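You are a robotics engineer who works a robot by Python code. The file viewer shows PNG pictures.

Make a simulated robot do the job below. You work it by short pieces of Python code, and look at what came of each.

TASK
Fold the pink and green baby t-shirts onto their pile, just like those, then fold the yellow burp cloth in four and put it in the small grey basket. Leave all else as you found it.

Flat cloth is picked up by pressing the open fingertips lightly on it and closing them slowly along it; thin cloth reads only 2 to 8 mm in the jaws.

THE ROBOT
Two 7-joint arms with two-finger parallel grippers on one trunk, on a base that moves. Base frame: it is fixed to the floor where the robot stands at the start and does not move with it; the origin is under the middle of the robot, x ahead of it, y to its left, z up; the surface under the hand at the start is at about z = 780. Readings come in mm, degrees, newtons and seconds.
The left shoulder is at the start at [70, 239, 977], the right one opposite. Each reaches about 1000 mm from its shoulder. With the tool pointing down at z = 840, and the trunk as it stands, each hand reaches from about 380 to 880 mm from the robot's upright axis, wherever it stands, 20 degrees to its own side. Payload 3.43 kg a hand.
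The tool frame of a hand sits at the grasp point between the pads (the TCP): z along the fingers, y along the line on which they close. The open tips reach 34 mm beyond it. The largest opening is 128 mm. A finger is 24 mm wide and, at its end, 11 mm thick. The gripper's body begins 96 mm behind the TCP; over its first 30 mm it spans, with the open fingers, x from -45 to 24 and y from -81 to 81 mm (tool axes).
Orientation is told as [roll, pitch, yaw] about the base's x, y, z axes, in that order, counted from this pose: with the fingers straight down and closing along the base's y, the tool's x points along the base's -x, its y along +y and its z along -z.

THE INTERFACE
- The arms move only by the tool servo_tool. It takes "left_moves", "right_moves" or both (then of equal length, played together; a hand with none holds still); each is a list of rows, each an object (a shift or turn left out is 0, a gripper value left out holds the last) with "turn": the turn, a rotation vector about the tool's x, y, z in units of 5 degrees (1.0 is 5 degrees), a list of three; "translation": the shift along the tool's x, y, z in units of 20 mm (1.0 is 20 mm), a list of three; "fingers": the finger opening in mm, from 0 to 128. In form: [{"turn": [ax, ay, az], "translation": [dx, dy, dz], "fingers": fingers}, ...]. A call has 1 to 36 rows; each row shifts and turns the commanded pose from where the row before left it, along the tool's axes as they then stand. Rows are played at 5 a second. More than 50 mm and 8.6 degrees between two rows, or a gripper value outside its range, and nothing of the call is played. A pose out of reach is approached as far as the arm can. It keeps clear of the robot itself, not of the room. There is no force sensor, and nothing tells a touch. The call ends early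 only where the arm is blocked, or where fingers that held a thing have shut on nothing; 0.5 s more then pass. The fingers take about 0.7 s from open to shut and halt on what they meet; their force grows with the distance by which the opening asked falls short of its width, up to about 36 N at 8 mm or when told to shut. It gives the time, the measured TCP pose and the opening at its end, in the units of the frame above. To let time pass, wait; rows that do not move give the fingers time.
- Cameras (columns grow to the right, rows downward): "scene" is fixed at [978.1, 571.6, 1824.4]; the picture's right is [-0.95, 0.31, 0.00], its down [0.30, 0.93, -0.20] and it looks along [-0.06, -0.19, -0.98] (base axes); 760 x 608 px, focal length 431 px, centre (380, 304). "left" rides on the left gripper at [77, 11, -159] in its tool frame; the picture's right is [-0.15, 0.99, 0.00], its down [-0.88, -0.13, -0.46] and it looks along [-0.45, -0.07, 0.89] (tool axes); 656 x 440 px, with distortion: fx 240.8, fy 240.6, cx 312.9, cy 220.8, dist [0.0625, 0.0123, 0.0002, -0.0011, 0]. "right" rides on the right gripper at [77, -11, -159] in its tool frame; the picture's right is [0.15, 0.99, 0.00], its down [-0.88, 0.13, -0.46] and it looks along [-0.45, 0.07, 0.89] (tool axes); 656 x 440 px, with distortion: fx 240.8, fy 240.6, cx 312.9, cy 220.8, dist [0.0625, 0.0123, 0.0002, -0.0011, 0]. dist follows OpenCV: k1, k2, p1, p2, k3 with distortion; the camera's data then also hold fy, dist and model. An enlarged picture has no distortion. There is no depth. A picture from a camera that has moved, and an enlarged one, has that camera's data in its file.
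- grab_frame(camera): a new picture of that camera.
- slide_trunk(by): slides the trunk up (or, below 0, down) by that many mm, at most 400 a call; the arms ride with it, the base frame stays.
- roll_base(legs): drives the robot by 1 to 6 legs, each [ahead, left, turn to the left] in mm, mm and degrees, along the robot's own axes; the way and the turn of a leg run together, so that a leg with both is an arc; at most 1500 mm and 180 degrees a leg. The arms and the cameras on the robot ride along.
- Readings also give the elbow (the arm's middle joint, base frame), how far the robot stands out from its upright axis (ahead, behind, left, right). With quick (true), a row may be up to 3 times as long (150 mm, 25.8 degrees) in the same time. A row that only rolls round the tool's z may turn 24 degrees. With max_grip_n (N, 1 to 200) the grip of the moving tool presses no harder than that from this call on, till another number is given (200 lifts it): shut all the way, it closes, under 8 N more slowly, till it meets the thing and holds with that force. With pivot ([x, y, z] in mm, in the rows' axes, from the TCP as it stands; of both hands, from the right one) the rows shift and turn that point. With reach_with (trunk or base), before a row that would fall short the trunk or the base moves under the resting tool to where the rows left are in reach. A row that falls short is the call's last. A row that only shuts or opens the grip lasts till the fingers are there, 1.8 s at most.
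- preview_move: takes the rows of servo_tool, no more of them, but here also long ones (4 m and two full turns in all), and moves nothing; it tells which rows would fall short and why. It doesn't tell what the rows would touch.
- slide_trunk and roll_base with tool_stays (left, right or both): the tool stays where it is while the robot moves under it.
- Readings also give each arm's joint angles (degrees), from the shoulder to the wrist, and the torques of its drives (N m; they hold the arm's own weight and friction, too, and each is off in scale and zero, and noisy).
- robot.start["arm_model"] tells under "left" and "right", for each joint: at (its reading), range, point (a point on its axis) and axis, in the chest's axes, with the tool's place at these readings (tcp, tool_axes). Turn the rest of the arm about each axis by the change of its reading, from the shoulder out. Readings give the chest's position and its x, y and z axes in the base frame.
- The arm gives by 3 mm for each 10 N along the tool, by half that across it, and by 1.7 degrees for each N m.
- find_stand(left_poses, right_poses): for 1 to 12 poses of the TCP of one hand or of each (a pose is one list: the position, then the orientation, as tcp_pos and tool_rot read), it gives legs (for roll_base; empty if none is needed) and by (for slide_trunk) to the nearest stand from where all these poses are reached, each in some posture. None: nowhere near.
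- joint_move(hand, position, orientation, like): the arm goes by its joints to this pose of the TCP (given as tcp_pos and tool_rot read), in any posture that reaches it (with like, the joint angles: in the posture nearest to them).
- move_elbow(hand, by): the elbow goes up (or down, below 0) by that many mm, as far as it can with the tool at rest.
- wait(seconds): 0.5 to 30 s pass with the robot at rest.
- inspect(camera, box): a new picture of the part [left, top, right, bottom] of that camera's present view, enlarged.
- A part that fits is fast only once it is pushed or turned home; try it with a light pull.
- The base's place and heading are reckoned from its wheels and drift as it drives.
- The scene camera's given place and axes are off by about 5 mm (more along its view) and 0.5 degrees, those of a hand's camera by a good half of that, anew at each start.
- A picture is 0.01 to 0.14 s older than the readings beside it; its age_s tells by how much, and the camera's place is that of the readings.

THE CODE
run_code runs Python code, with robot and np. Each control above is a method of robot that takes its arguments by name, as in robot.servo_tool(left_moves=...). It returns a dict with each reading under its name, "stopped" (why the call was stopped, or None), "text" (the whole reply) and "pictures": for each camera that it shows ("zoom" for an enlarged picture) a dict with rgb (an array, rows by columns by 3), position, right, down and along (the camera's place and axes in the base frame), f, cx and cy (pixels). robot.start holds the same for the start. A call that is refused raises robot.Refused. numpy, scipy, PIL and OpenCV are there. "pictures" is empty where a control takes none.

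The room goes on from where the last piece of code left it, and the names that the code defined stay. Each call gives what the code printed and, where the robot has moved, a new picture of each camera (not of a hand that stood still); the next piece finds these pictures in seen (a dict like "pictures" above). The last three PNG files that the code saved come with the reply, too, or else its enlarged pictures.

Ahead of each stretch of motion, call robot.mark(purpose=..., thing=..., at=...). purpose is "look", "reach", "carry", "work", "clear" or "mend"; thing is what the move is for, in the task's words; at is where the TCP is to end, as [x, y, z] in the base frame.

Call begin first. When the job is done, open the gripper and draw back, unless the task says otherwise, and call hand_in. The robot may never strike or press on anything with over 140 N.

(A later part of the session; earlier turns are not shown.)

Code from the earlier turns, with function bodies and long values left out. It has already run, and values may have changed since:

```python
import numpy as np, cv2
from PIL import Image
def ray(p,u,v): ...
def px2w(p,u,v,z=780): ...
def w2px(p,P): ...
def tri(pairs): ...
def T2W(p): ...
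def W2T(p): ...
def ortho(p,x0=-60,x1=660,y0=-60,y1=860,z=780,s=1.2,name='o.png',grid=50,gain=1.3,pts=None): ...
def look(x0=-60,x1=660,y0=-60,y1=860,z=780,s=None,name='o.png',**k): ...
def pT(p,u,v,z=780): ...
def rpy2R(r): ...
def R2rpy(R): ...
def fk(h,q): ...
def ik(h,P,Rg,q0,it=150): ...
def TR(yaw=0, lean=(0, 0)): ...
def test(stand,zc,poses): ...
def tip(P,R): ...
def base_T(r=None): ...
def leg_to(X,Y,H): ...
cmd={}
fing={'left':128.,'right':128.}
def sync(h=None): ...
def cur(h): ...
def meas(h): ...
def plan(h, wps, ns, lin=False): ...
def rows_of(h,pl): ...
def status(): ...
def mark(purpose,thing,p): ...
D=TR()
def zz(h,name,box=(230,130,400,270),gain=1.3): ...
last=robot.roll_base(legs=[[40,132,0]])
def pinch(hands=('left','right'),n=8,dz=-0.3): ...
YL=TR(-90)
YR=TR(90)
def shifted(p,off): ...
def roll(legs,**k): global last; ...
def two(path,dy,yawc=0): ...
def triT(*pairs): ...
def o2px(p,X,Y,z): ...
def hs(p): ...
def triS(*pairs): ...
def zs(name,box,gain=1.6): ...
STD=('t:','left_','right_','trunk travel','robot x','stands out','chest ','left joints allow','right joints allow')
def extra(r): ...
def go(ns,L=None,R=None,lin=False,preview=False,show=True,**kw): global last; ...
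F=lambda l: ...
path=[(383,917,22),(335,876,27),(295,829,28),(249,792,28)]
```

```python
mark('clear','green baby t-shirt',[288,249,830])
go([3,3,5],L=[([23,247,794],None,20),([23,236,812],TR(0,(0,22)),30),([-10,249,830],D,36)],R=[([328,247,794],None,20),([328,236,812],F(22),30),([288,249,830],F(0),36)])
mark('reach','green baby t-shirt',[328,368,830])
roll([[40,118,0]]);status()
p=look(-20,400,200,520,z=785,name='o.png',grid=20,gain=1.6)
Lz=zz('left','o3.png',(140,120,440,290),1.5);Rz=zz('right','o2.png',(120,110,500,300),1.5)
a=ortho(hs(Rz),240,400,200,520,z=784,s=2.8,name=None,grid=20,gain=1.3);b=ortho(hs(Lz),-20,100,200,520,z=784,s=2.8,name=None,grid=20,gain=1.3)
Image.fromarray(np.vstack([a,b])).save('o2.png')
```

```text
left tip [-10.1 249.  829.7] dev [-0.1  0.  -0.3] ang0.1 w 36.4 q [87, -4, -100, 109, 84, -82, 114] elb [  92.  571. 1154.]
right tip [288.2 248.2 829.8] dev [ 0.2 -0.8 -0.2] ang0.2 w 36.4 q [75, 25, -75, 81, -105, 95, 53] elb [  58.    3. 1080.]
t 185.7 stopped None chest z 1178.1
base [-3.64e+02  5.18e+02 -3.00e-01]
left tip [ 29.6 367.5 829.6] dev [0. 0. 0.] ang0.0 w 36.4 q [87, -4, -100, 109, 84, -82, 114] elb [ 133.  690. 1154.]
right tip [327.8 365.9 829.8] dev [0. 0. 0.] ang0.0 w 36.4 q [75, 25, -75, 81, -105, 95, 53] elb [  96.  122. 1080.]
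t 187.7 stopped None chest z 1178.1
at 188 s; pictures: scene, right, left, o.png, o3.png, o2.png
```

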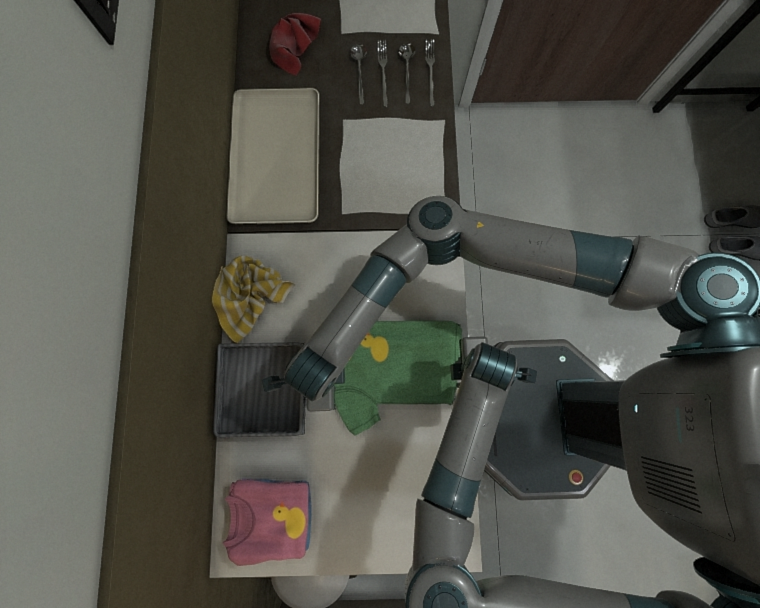

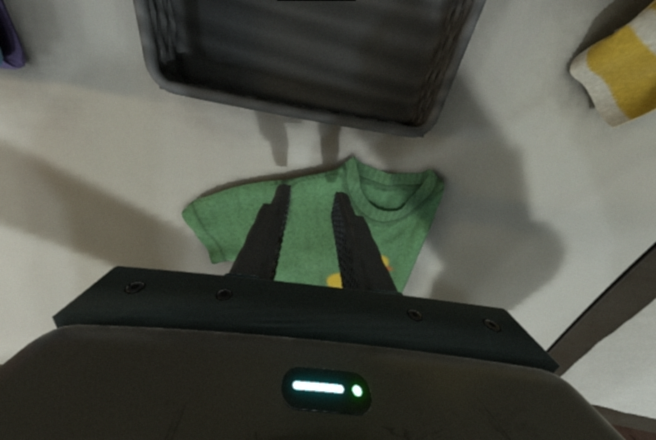

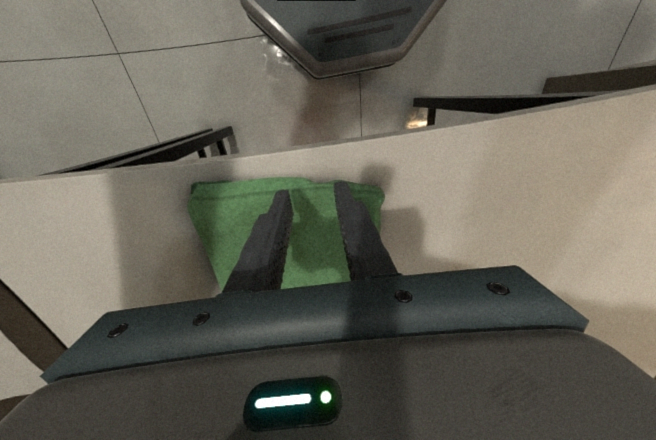

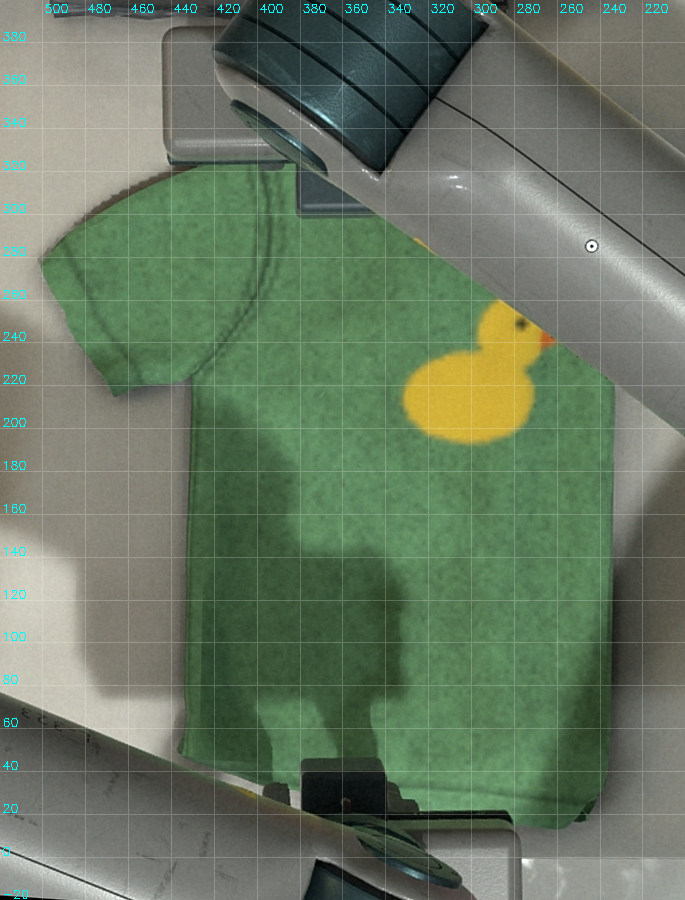

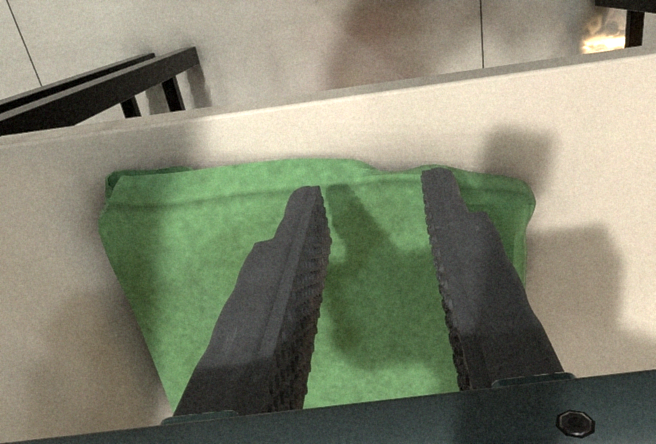

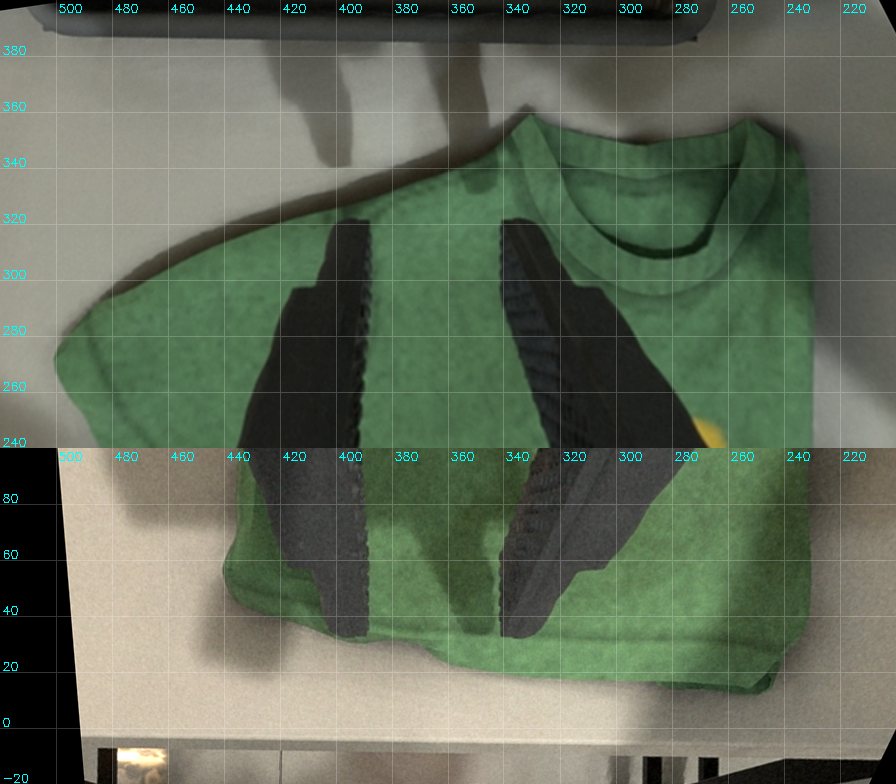

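```python
mark('reach','green baby t-shirt',[320,368,782])
go([4,3],L=[([41,373,795],D,None),([41,373,781.5],D,None)],R=[([320,368,795],F(0),None),([320,368,781.8],F(0),None)])
mark('work','green baby t-shirt',[322,220,921])
pinch()
path=[(348,848,-5),(298,897,-12),(220,921,-20)]
go([4,4,5],L=[([x,y+2,z],TR(0,(0,l)),None) for (y,z,l),x in zip(path,[37,34,33])],R=[([322,y-2,z],F(l),None) for y,z,l in path])
zz('left','o.png',(250,110,430,230),1.5);zz('right','o2.png',(180,100,410,260),1.6)
p=look(-20,400,160,460,z=785,name='o3.png',grid=20,gain=1.6)
```

```text
left tip [ 41.3 373.5 783.3] dev [0.3 0.5 1.8] ang0.1 w 35.2 q [84, -4, -104, 107, 80, -80, 112] elb [ 132.  697. 1123.]
right tip [320.1 368.4 783. ] dev [0.1 0.4 1.2] ang0.1 w 36.4 q [71, 25, -77, 81, -108, 92, 53] elb [  90.  122. 1055.]
t 189.9 stopped None chest z 1178.2
left tip [ 41.5 373.4 783.4] dev [0.5 0.4 2.2] ang0.3 w 5.2 q [84, -4, -104, 107, 79, -80, 112] elb [ 132.  697. 1123.]
right tip [319.8 368.5 783. ] dev [-0.2  0.5  1.5] ang0.1 w 3.6 q [71, 25, -77, 81, -108, 92, 53] elb [  90.  123. 1055.]
t 197.3 stopped None chest z 1178.1
left tip [ 32.4 223.4 921.4] dev [-0.6  1.4  0.4] ang0.2 w 4.8 q [89, -10, -89, 102, 81, -73, 114] elb [ 125.  647. 1170.]
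right tip [322.1 218.  921.4] dev [0.1 0.  0.4] ang0.1 w 3.6 q [94, 33, -97, 85, -98, 101, 51] elb [  85.   73. 1203.]
t 201.4 stopped None chest z 1177.5
at 201 s; pictures: scene, right, left, o.png, o2.png, o3.png
```

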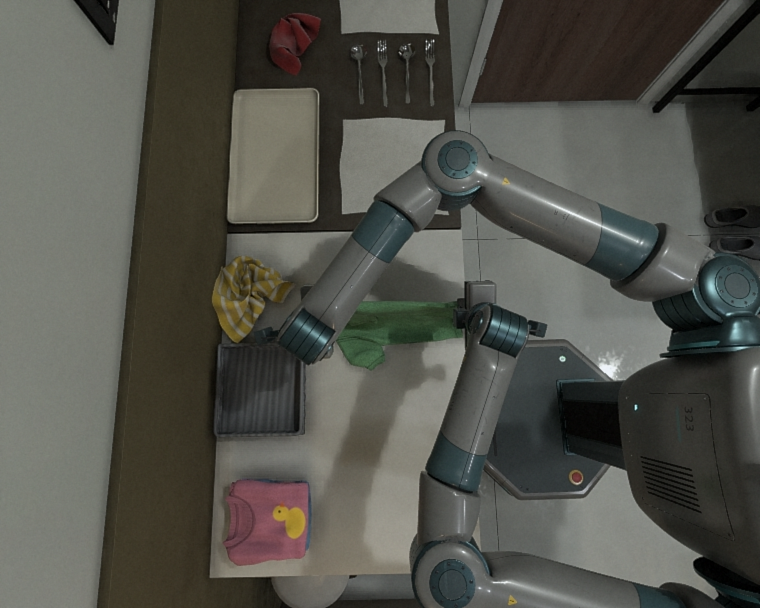

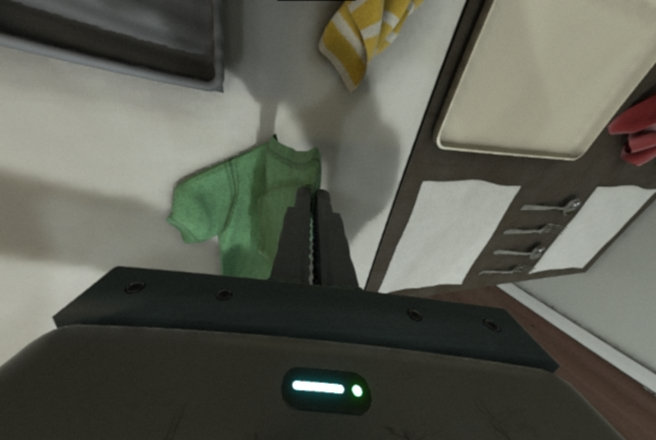

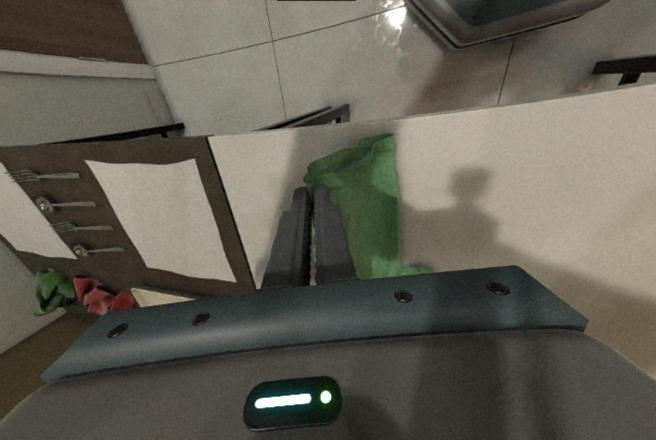

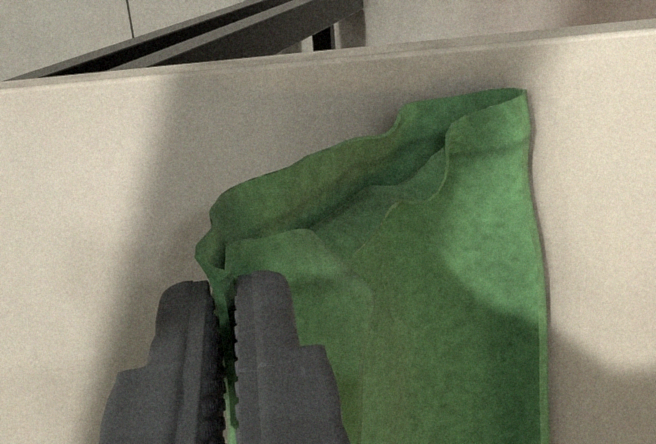

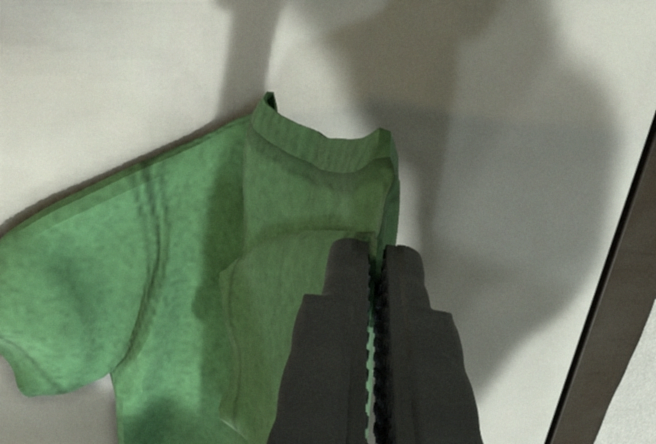

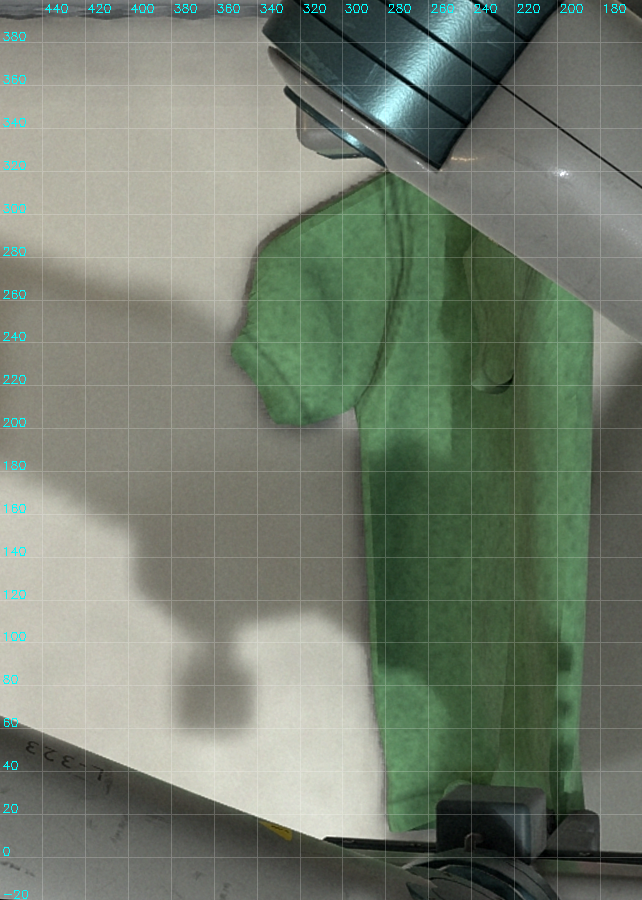

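```python
mark('work','green baby t-shirt',[322,352,793])
path=[(258,897,-25),(296,860,-30),(327,827,-30),(353,793,-30)]
go([4,4,4,4],L=[([33,y+1,z],TR(0,(0,l)),None) for y,z,l in path],R=[([322,y-1,z],F(l),None) for y,z,l in path])
zz('left','o.png',(170,130,360,250),1.5);zz('right','o2.png',(260,110,480,260),1.6)
p=look(-20,400,160,460,z=788,name='o3.png',grid=20,gain=1.6)
```

```text
left tip [ 33.3 355.  793.5] dev [0.3 1.  0.5] ang0.4 w 4.8 q [74, 13, -99, 121, 58, -60, 113] elb [ 115.  820. 1053.]
right tip [322.  353.4 792.8] dev [ 0.   1.4 -0.2] ang0.2 w 3.6 q [86, 10, -107, 71, -103, 98, 62] elb [ 133.  230. 1135.]
t 205.8 stopped None chest z 1177.7
at 206 s; pictures: scene, right, left, o.png, o2.png, o3.png
```

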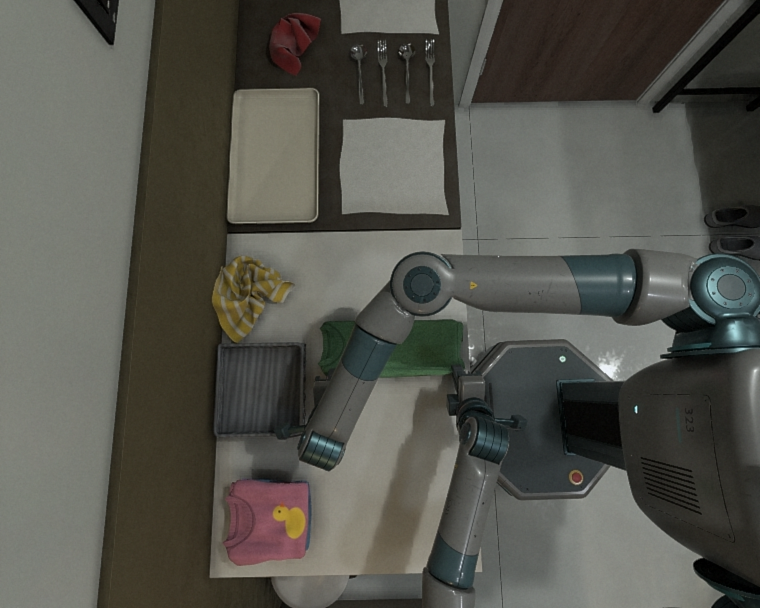

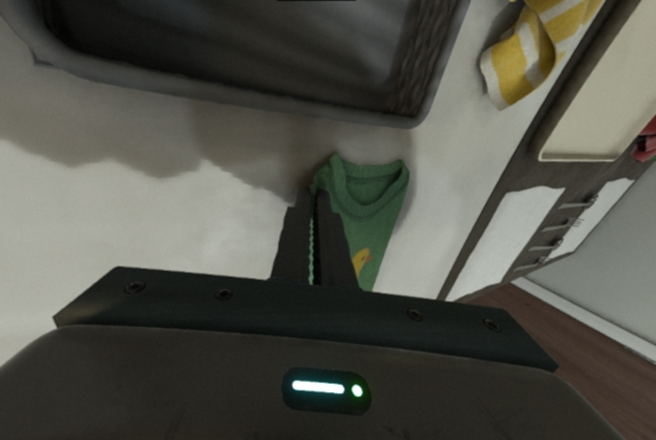

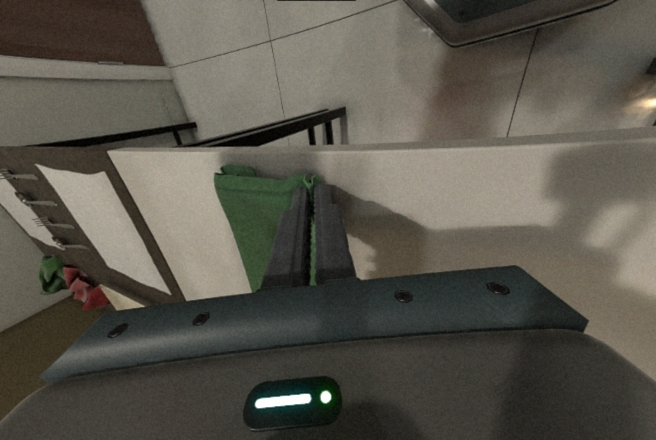

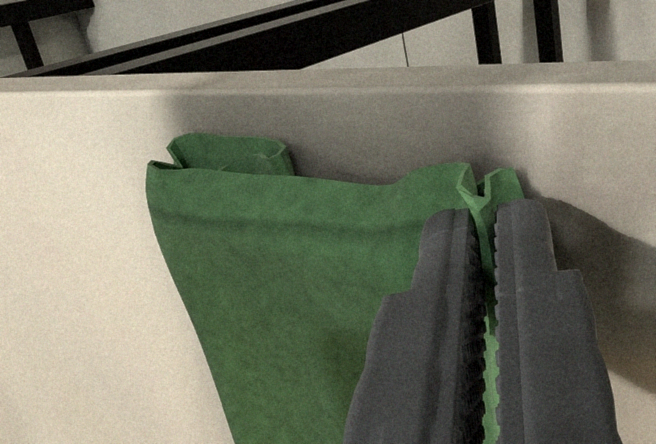

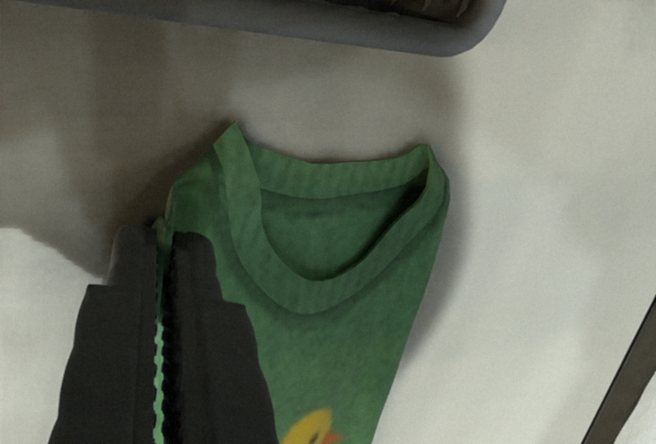

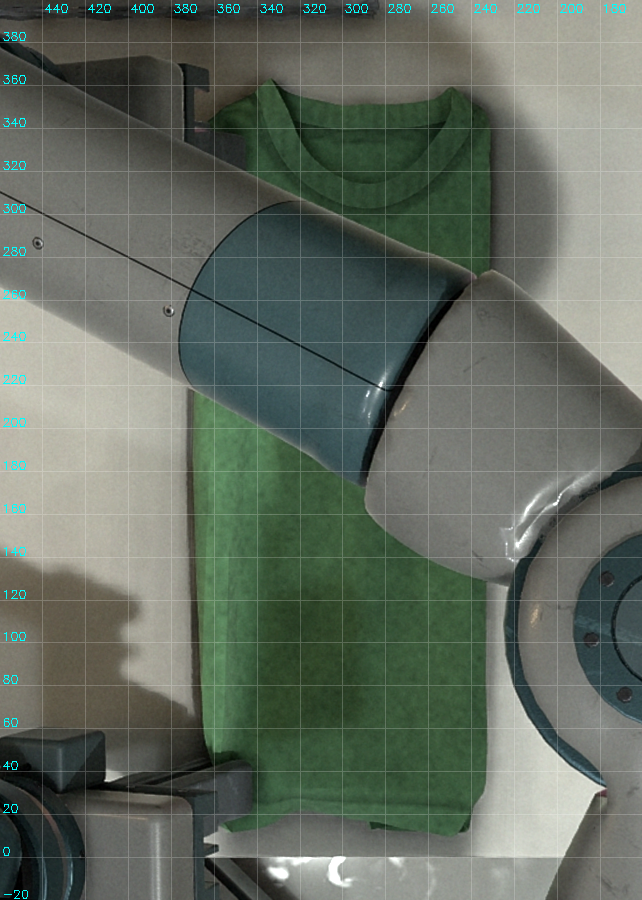

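```python
mark('clear','green baby t-shirt',[322,368,815])
go([3,3],L=[([33,356,795],None,20),([33,369,815],TR(0,(0,-24)),30)],R=[([322,354,795],None,20),([322,367,815],F(-24),30)])
mark('reach','green baby t-shirt',[183,205,850])
go([5,5,6],L=[([50,430,850],TR(-25,(0,-12)),36),([110,455,855],TR(-55,(0,-4)),40),([182,450,850],TR(-90),44)],
 R=[([315,300,858],TR(158,(0,-10)),36),([275,230,862],TR(128),40),([183,208,850],TR(90),44)])
p=look(-20,400,160,460,z=788,name='o3.png',grid=20,gain=1.6)
```

```text
left tip [ 33.1 369.7 814.8] dev [ 0.1  0.7 -0.2] ang0.2 w 30.0 q [78, 11, -98, 122, 65, -65, 115] elb [ 127.  807. 1089.]
right tip [322.3 367.7 814.6] dev [ 0.3  0.7 -0.4] ang0.2 w 30.0 q [87, 13, -104, 74, -101, 97, 62] elb [ 132.  212. 1148.]
t 207.6 stopped None chest z 1178.2
left tip [181.5 450.6 850. ] dev [-0.5  0.6  0. ] ang0.2 w 44.8 q [94, 8, -103, 97, 92, -77, -1] elb [ 138.  783. 1199.]
right tip [183.  208.2 850.4] dev [0.  0.2 0.4] ang0.2 w 45.2 q [85, 55, -92, 114, -96, 85, 149] elb [ -22.  -57. 1153.]
t 211.5 stopped None chest z 1179.4
at 212 s; pictures: scene, right, left, o3.png
```

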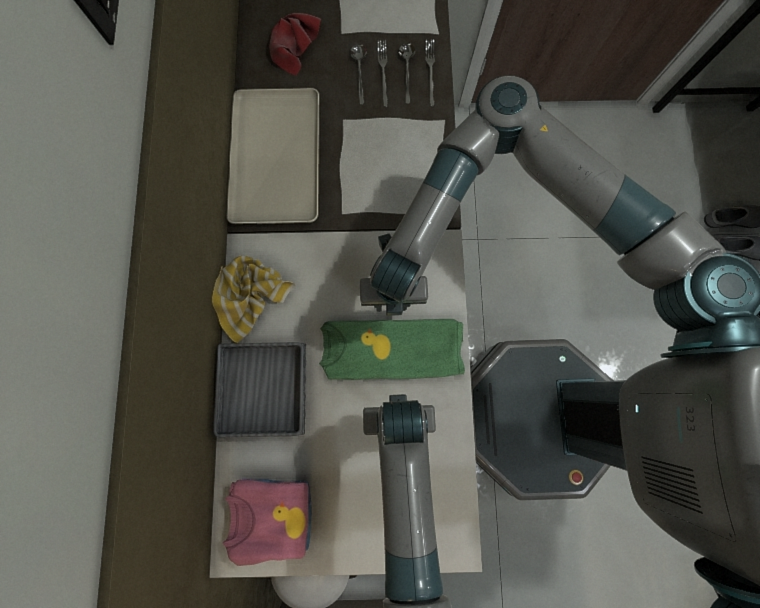

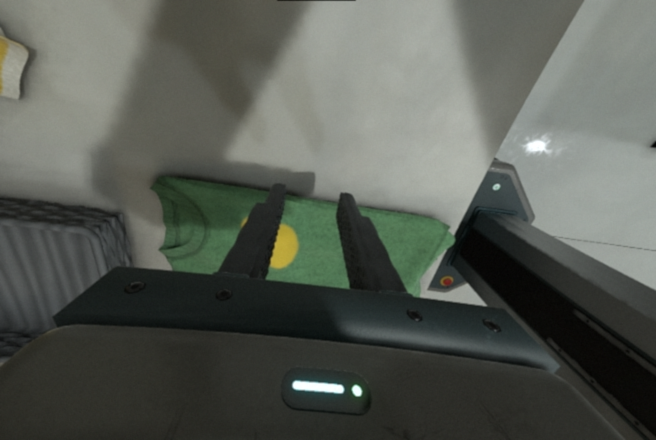

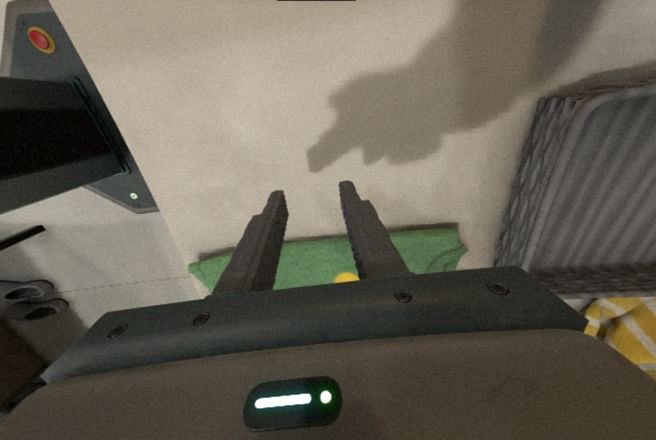

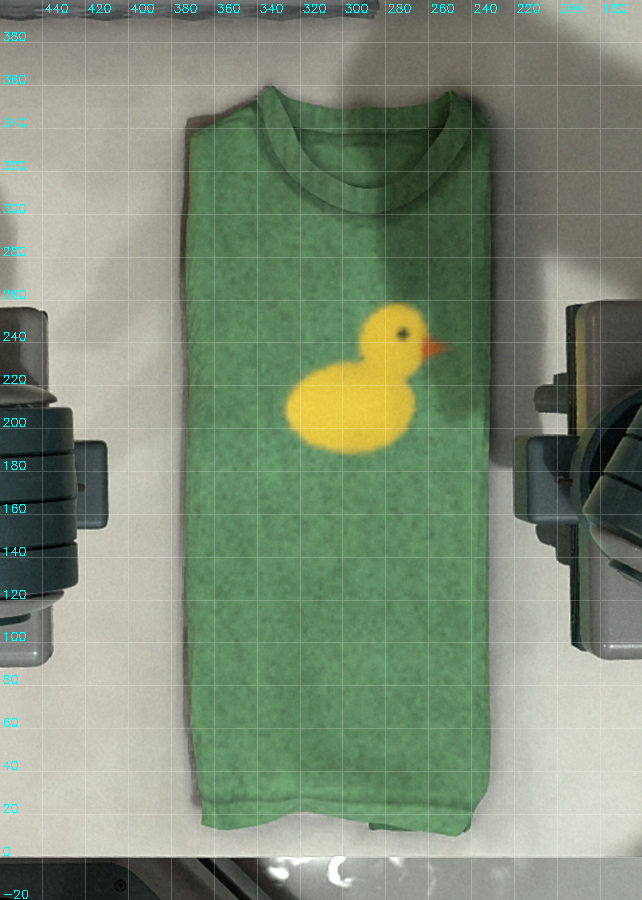

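```python
mark('reach','green baby t-shirt',[178,244,785])
go([6,4],L=[([178,364,810],YL,48),([178,360.5,784.6],YL,48)],R=[([178,241,810],YR,48),([178,244,784.6],YR,48)])
zz('left','o.png',(220,120,410,260),1.5);zz('right','o2.png',(220,120,410,260),1.5)
```

```text
left tip [177.4 360.3 785.9] dev [-0.6 -0.2  1.3] ang0.1 w 48.0 q [87, -4, -106, 84, 89, -74, -1] elb [ 133.  690. 1149.]
right tip [177.7 244.3 785.4] dev [-0.3  0.3  0.8] ang0.1 w 48.0 q [79, 50, -95, 113, -102, 81, 154] elb [  -0.  -32. 1119.]
t 213.9 stopped None chest z 1178.1
at 215 s; pictures: scene, right, left, o.png, o2.png
```

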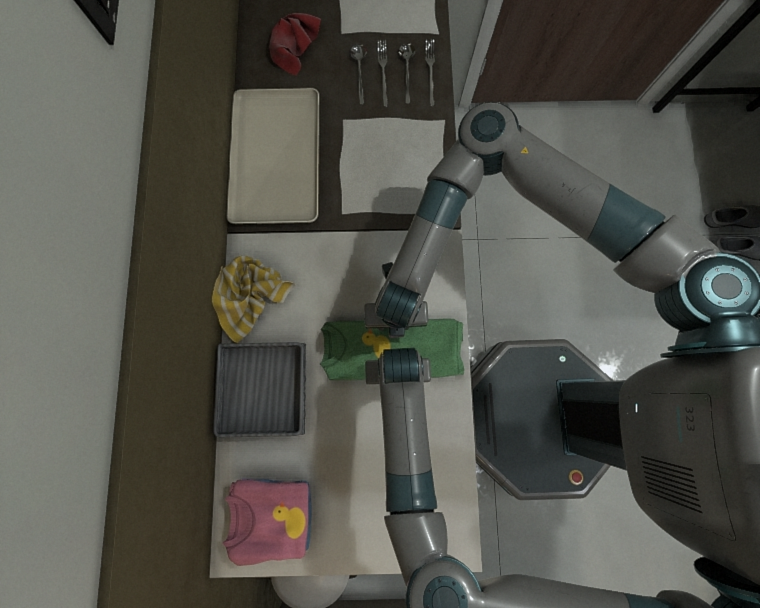

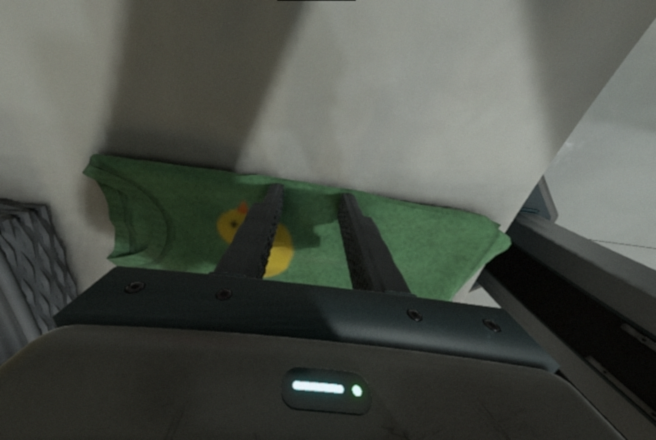

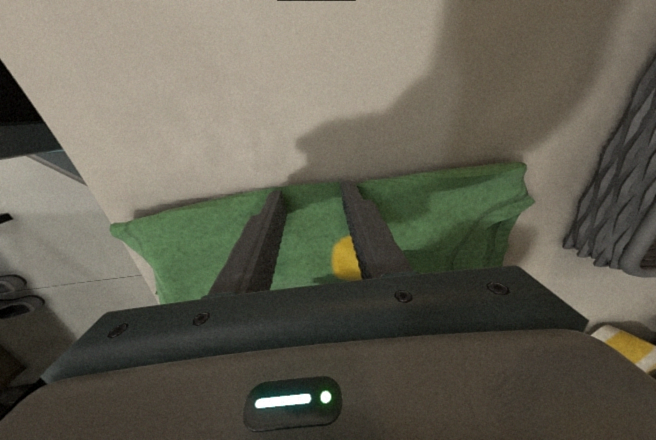

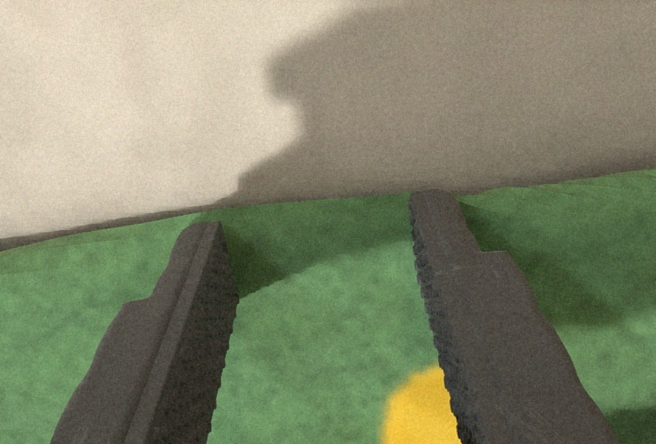

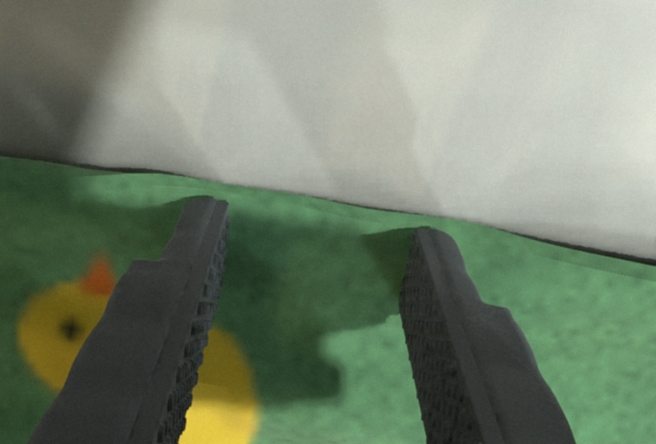

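```python
mark('work','green baby t-shirt',[178,244,784])
w={h:[(cur(h)[0]+[0,0,-0.9],None,44),(cur(h)[0]+[0,0,-1.3],None,0),(None,None,0)] for h in ('left','right')}
go([1,9,1],L=w['left'],R=w['right'],lin=True)
assert min(last['left_width'],last['right_width'])>5
mark('carry','green baby t-shirt',[310,244,1000])
path=[(213,855),(278,935),(310,1000)]
go([5,5,5],L=[([x,361,z],None,None) for x,z in path],R=[([x,243.5,z],None,None) for x,z in path])
zz('left','o.png',(220,120,410,260),1.5);zz('right','o2.png',(220,120,410,260),1.5)
```

```text
left tip [177.6 360.4 785.3] dev [-0.4 -0.1  2. ] ang0.2 w 6.8 q [87, -4, -106, 84, 88, -74, -1] elb [ 133.  690. 1148.]
right tip [178.2 244.6 785.6] dev [0.2 0.6 2.3] ang0.4 w 7.6 q [79, 50, -94, 113, -102, 81, 154] elb [-1.000e+00 -3.400e+01  1.118e+03]
t 223.1 stopped None chest z 1178.0
left tip [ 310.   361.1 1000.5] dev [-0.   0.1  0.5] ang0.3 w 6.4 q [101, -10, -94, 53, 102, -92, -28] elb [ 119.  650. 1257.]
right tip [ 310.3  244.3 1000.4] dev [0.3 0.8 0.4] ang0.2 w 7.2 q [97, 40, -87, 87, -85, 98, 138] elb [  56.   28. 1225.]
t 227.2 stopped None chest z 1178.2
at 228 s; pictures: scene, right, left, o.png, o2.png
```

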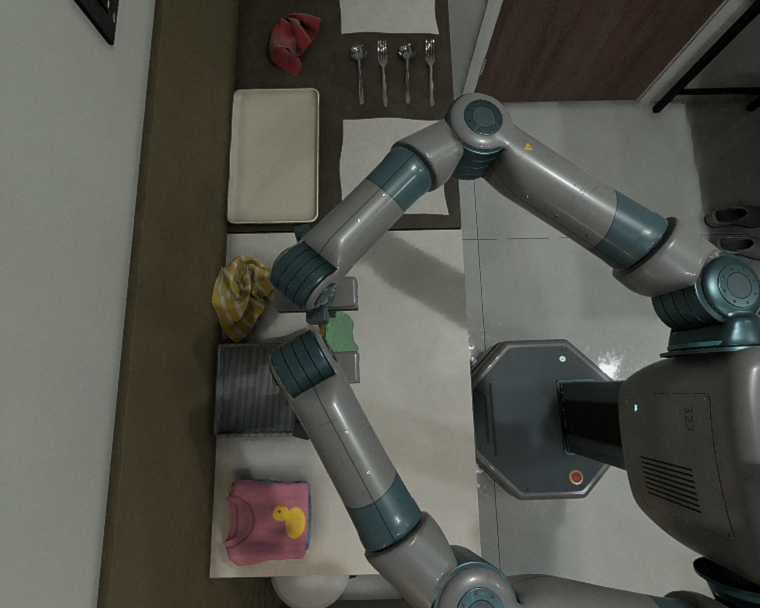

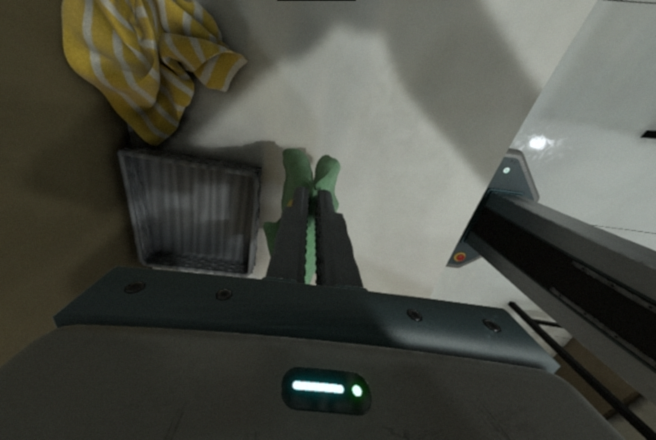

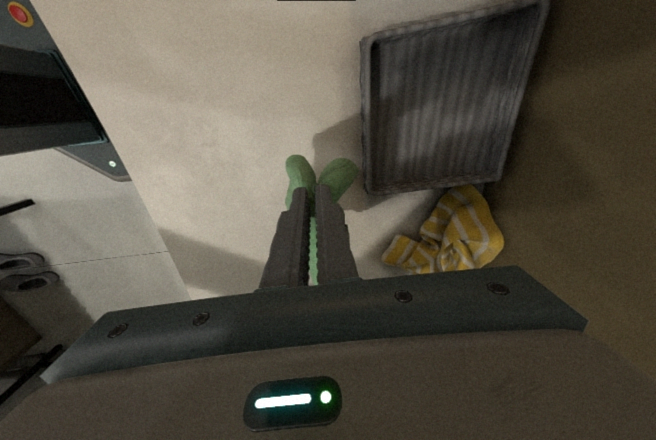

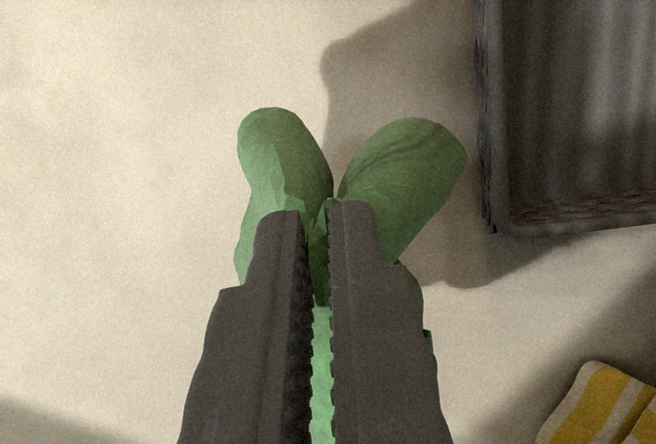

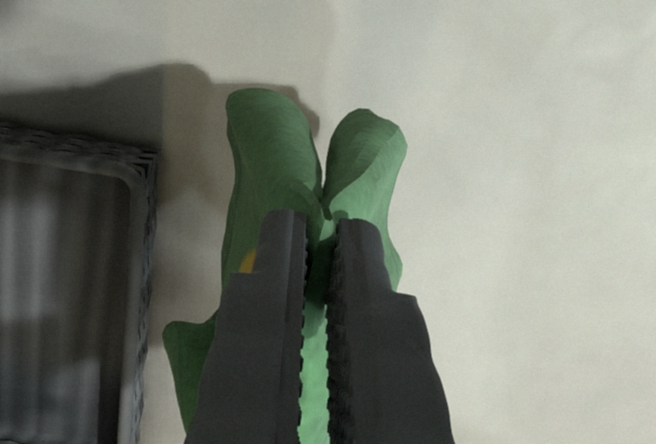

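```python
mark('carry','green baby t-shirt',[556,604,1022])
roll([[15,125,0]]);status()
go(ns=[8,6,6],**two([(375,565,1045,12),(485,653,1048,28),(556,663,1022,35)],58.5))
Lc,Rc=last['pictures'].get('left') or robot.grab_frame(camera='left')['pictures']['left'],last['pictures'].get('right') or robot.grab_frame(camera='right')['pictures']['right']
Lz=zz('left','o.png',(60,130,330,310),1.3);Rz=zz('right','o2.png',(290,130,560,310),1.5)
```

```text
base [-345.6  641.7    0. ]
left tip [ 325.1  484.6 1000.4] dev [0. 0. 0.] ang0.0 w 6.4 q [101, -10, -94, 53, 102, -92, -28] elb [ 135.  776. 1257.]
right tip [ 325.2  366.7 1000.3] dev [0. 0. 0.] ang0.0 w 7.2 q [97, 40, -87, 87, -85, 98, 138] elb [  70.  152. 1225.]
t 230.2 stopped None chest z 1178.2
left tip [ 556.4  721.7 1021.9] dev [ 0.4  0.2 -0.1] ang0.2 w 6.4 q [100, 14, -99, 62, 74, -66, -36] elb [ 143.  954. 1248.]
right tip [ 556.3  605.6 1021.8] dev [ 0.3  1.1 -0.2] ang0.3 w 7.2 q [96, 7, -90, 57, -114, 71, 143] elb [ 151.  378. 1222.]
t 235.8 stopped None chest z 1178.6
at 236 s; pictures: scene, right, left, o.png, o2.png
```

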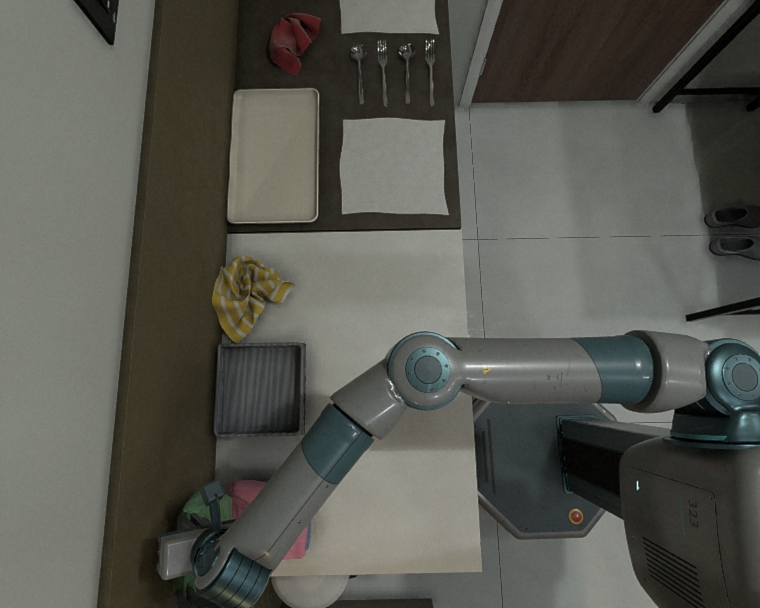

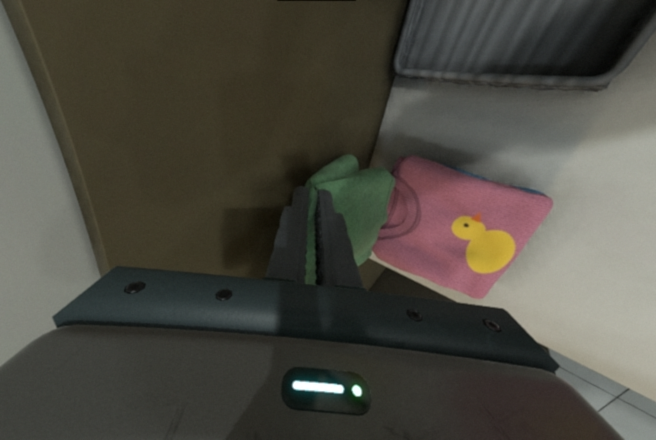

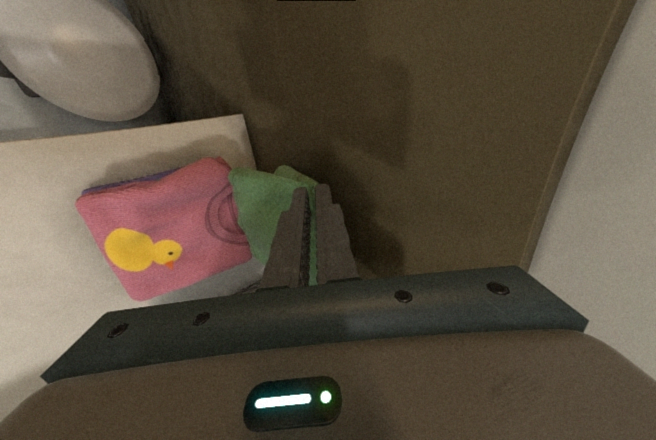

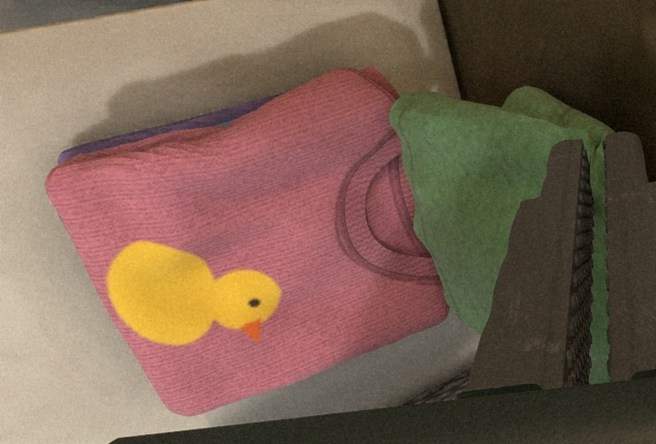

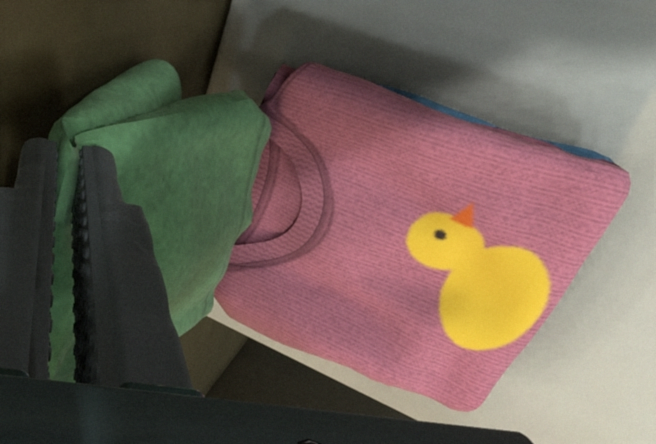

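```python
print('eye');triT((Lz,(254,302)),(Rz,(440,234)))
print('beak');triT((Lz,(256,340)),(Rz,(471,204)))
print('nearL');triT((Lz,(48,178)),(Rz,(475,409)))
print('nearR');triT((Lz,(182,414)),(Rz,(629,177)))
print('neck');triT((Lz,(337,215)),(Rz,(330,215)))
print('hemL');triT((Lz,(392,105)),(Rz,(211,308)))
print('hemR');triT((Lz,(452,308)),(Rz,(268,125)))
```

```text
eye
[437.1 642.6 843.6] [array([ 3.6, -1.5]), array([3.8, 1.5])]
beak
[430.5 622.2 846.4] [array([ 4.4, -2. ]), array([5.2, 1.8])]
nearL
[385.9 732.8 836.3] [array([ 2.3, -0.7]), array([1.7, 1. ])]
nearR
[381.5 592.4 835.2] [array([ 2.4, -1.4]), array([3.5, 1.1])]
neck
[493.8 663.  816. ] [array([ 0.7, -0.3]), array([0.7, 0.2])]
hemL
[533.1 728.1 865.9] [array([ 0.9, -0.2]), array([0.7, 0.2])]
hemR
[529.1 606.2 877.9] [array([ 2.5, -0.8]), array([2.9, 0.8])]
at 236 s; pictures: none, as the robot has not moved
```

```python
mark('carry','green baby t-shirt',[397,605,857])
go(ns=[5,4,3,4,4,4],**two([(571,663,989,35),(535,663,982,35),(495,663,968,35),(450,663,937,34),(418,663,897,33),(397,663,857,32)],58.5))
p=look(340,620,540,820,z=858,name='o.png',grid=20,gain=1.6)
Lz=zz('left','o2.png',(220,90,480,280),1.5);Rz=zz('right','o3.png',(150,90,410,280),1.5)
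```

```text
left tip [396.8 721.1 857.1] dev [-0.2 -0.4  0.1] ang0.1 w 6.4 q [93, 24, -108, 99, 56, -67, -4] elb [ 129. 1027. 1188.]
right tip [396.7 605.4 857. ] dev [-0.3  0.9 -0. ] ang0.2 w 7.2 q [79, 19, -88, 94, -132, 82, 168] elb [ 131.  293. 1099.]
t 241.7 stopped None chest z 1178.1
at 243 s; pictures: scene, right, left, o.png, o2.png, o3.png
```

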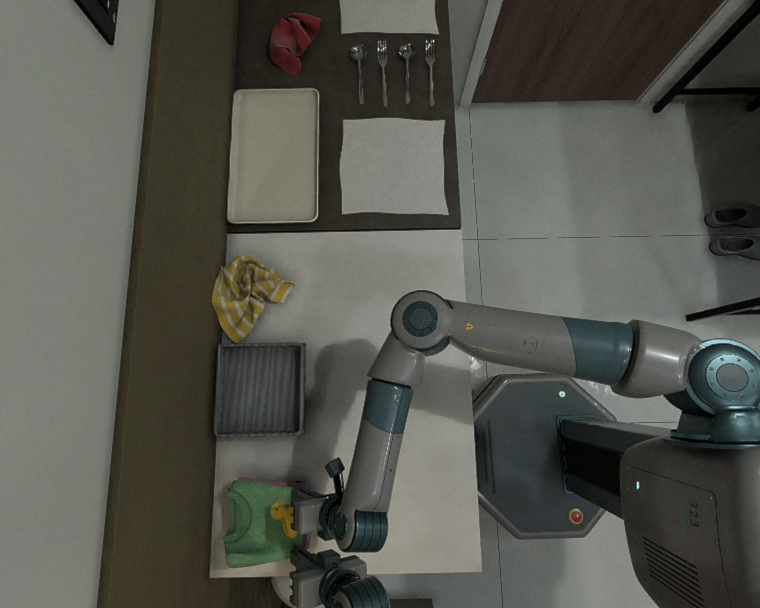

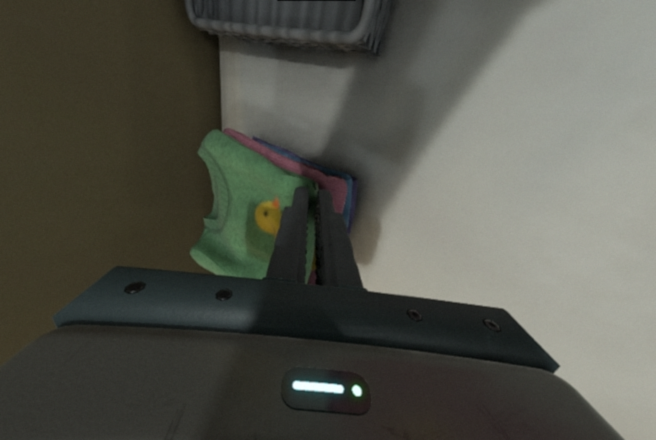

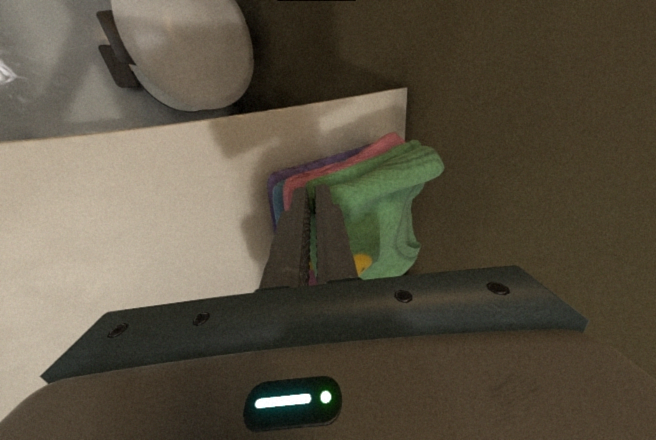

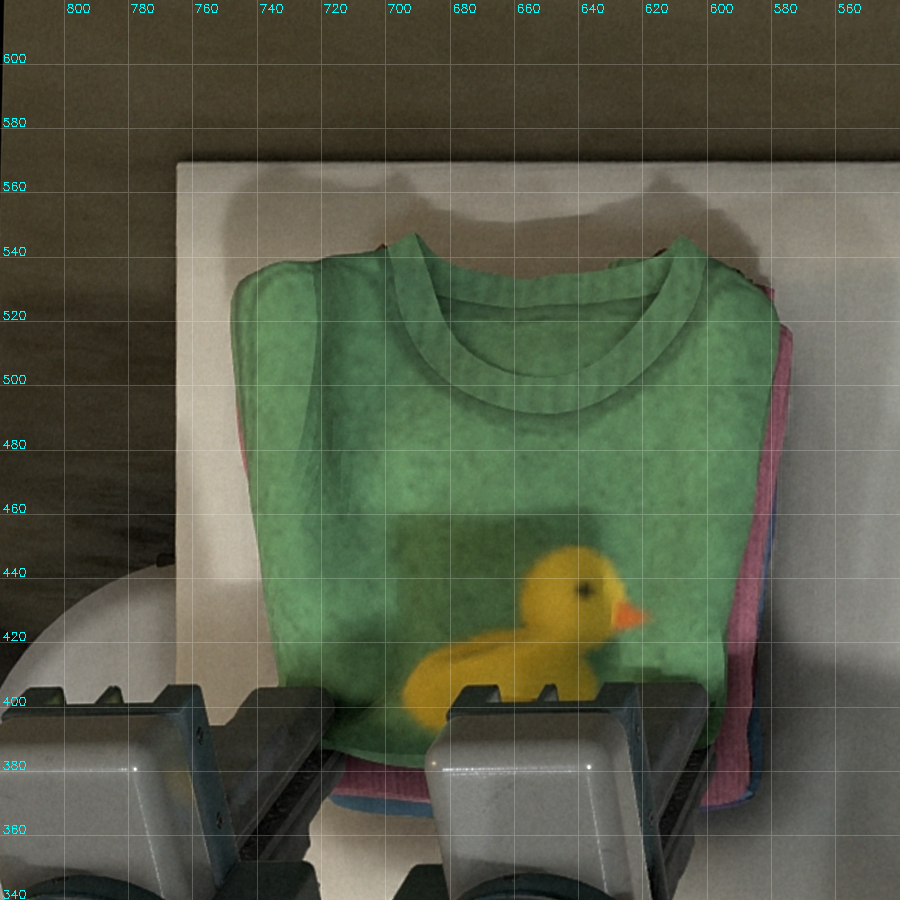

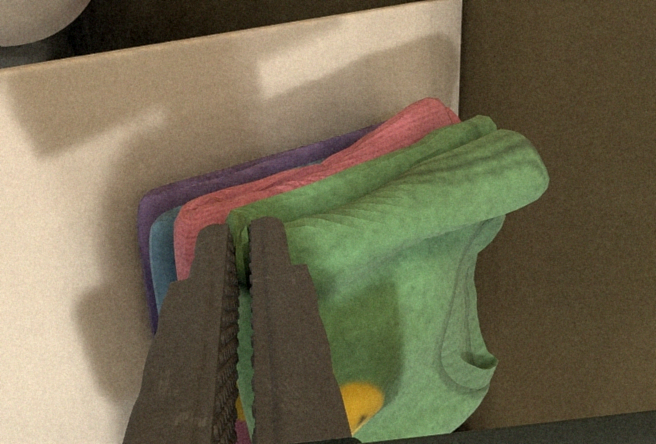

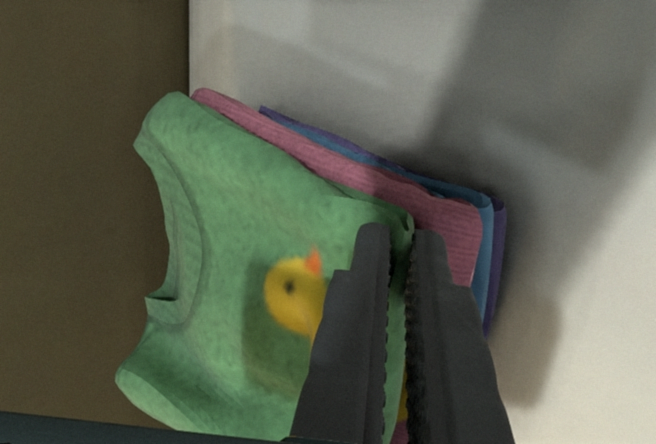

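```python
print('roll tip');triT((Lz,(545,185)),(Rz,(118,378)));triS((hs(Lz),(547,185)),(p,o2px(p,536,724,858)))
print('roll outer');triS((hs(Lz),(510,131)),(p,o2px(p,531,745,858)))
print('collar R');triT((Lz,(495,365)),(Rz,(134,143)))
print('eye');triS((hs(Rz),(290,287)),(p,o2px(p,436,638,858)))
zz('left','o.png',(345,115,465,215),1.6);zz('right','o2.png',(175,190,295,290),1.6)
```

```text
roll tip
[533.3 714.  884.2] [array([-0.1,  0. ]), array([-0.,  0.])]
[527.  715.2 887.9] [array([-2.8,  2.7]), array([-2. ,  2.8])]
roll outer
[525.5 738.8 872.1] [array([ 2.2, -2.4]), array([ 1.8, -2.6])]
collar R
[547.  600.6 856.7] [array([0.9, 0.1]), array([1.2, 0.1])]
eye
[434.7 632.3 870.5] [array([2.3, 7.4]), array([-2.9, -5.5])]
at 248 s; pictures: o.png, o2.png
```

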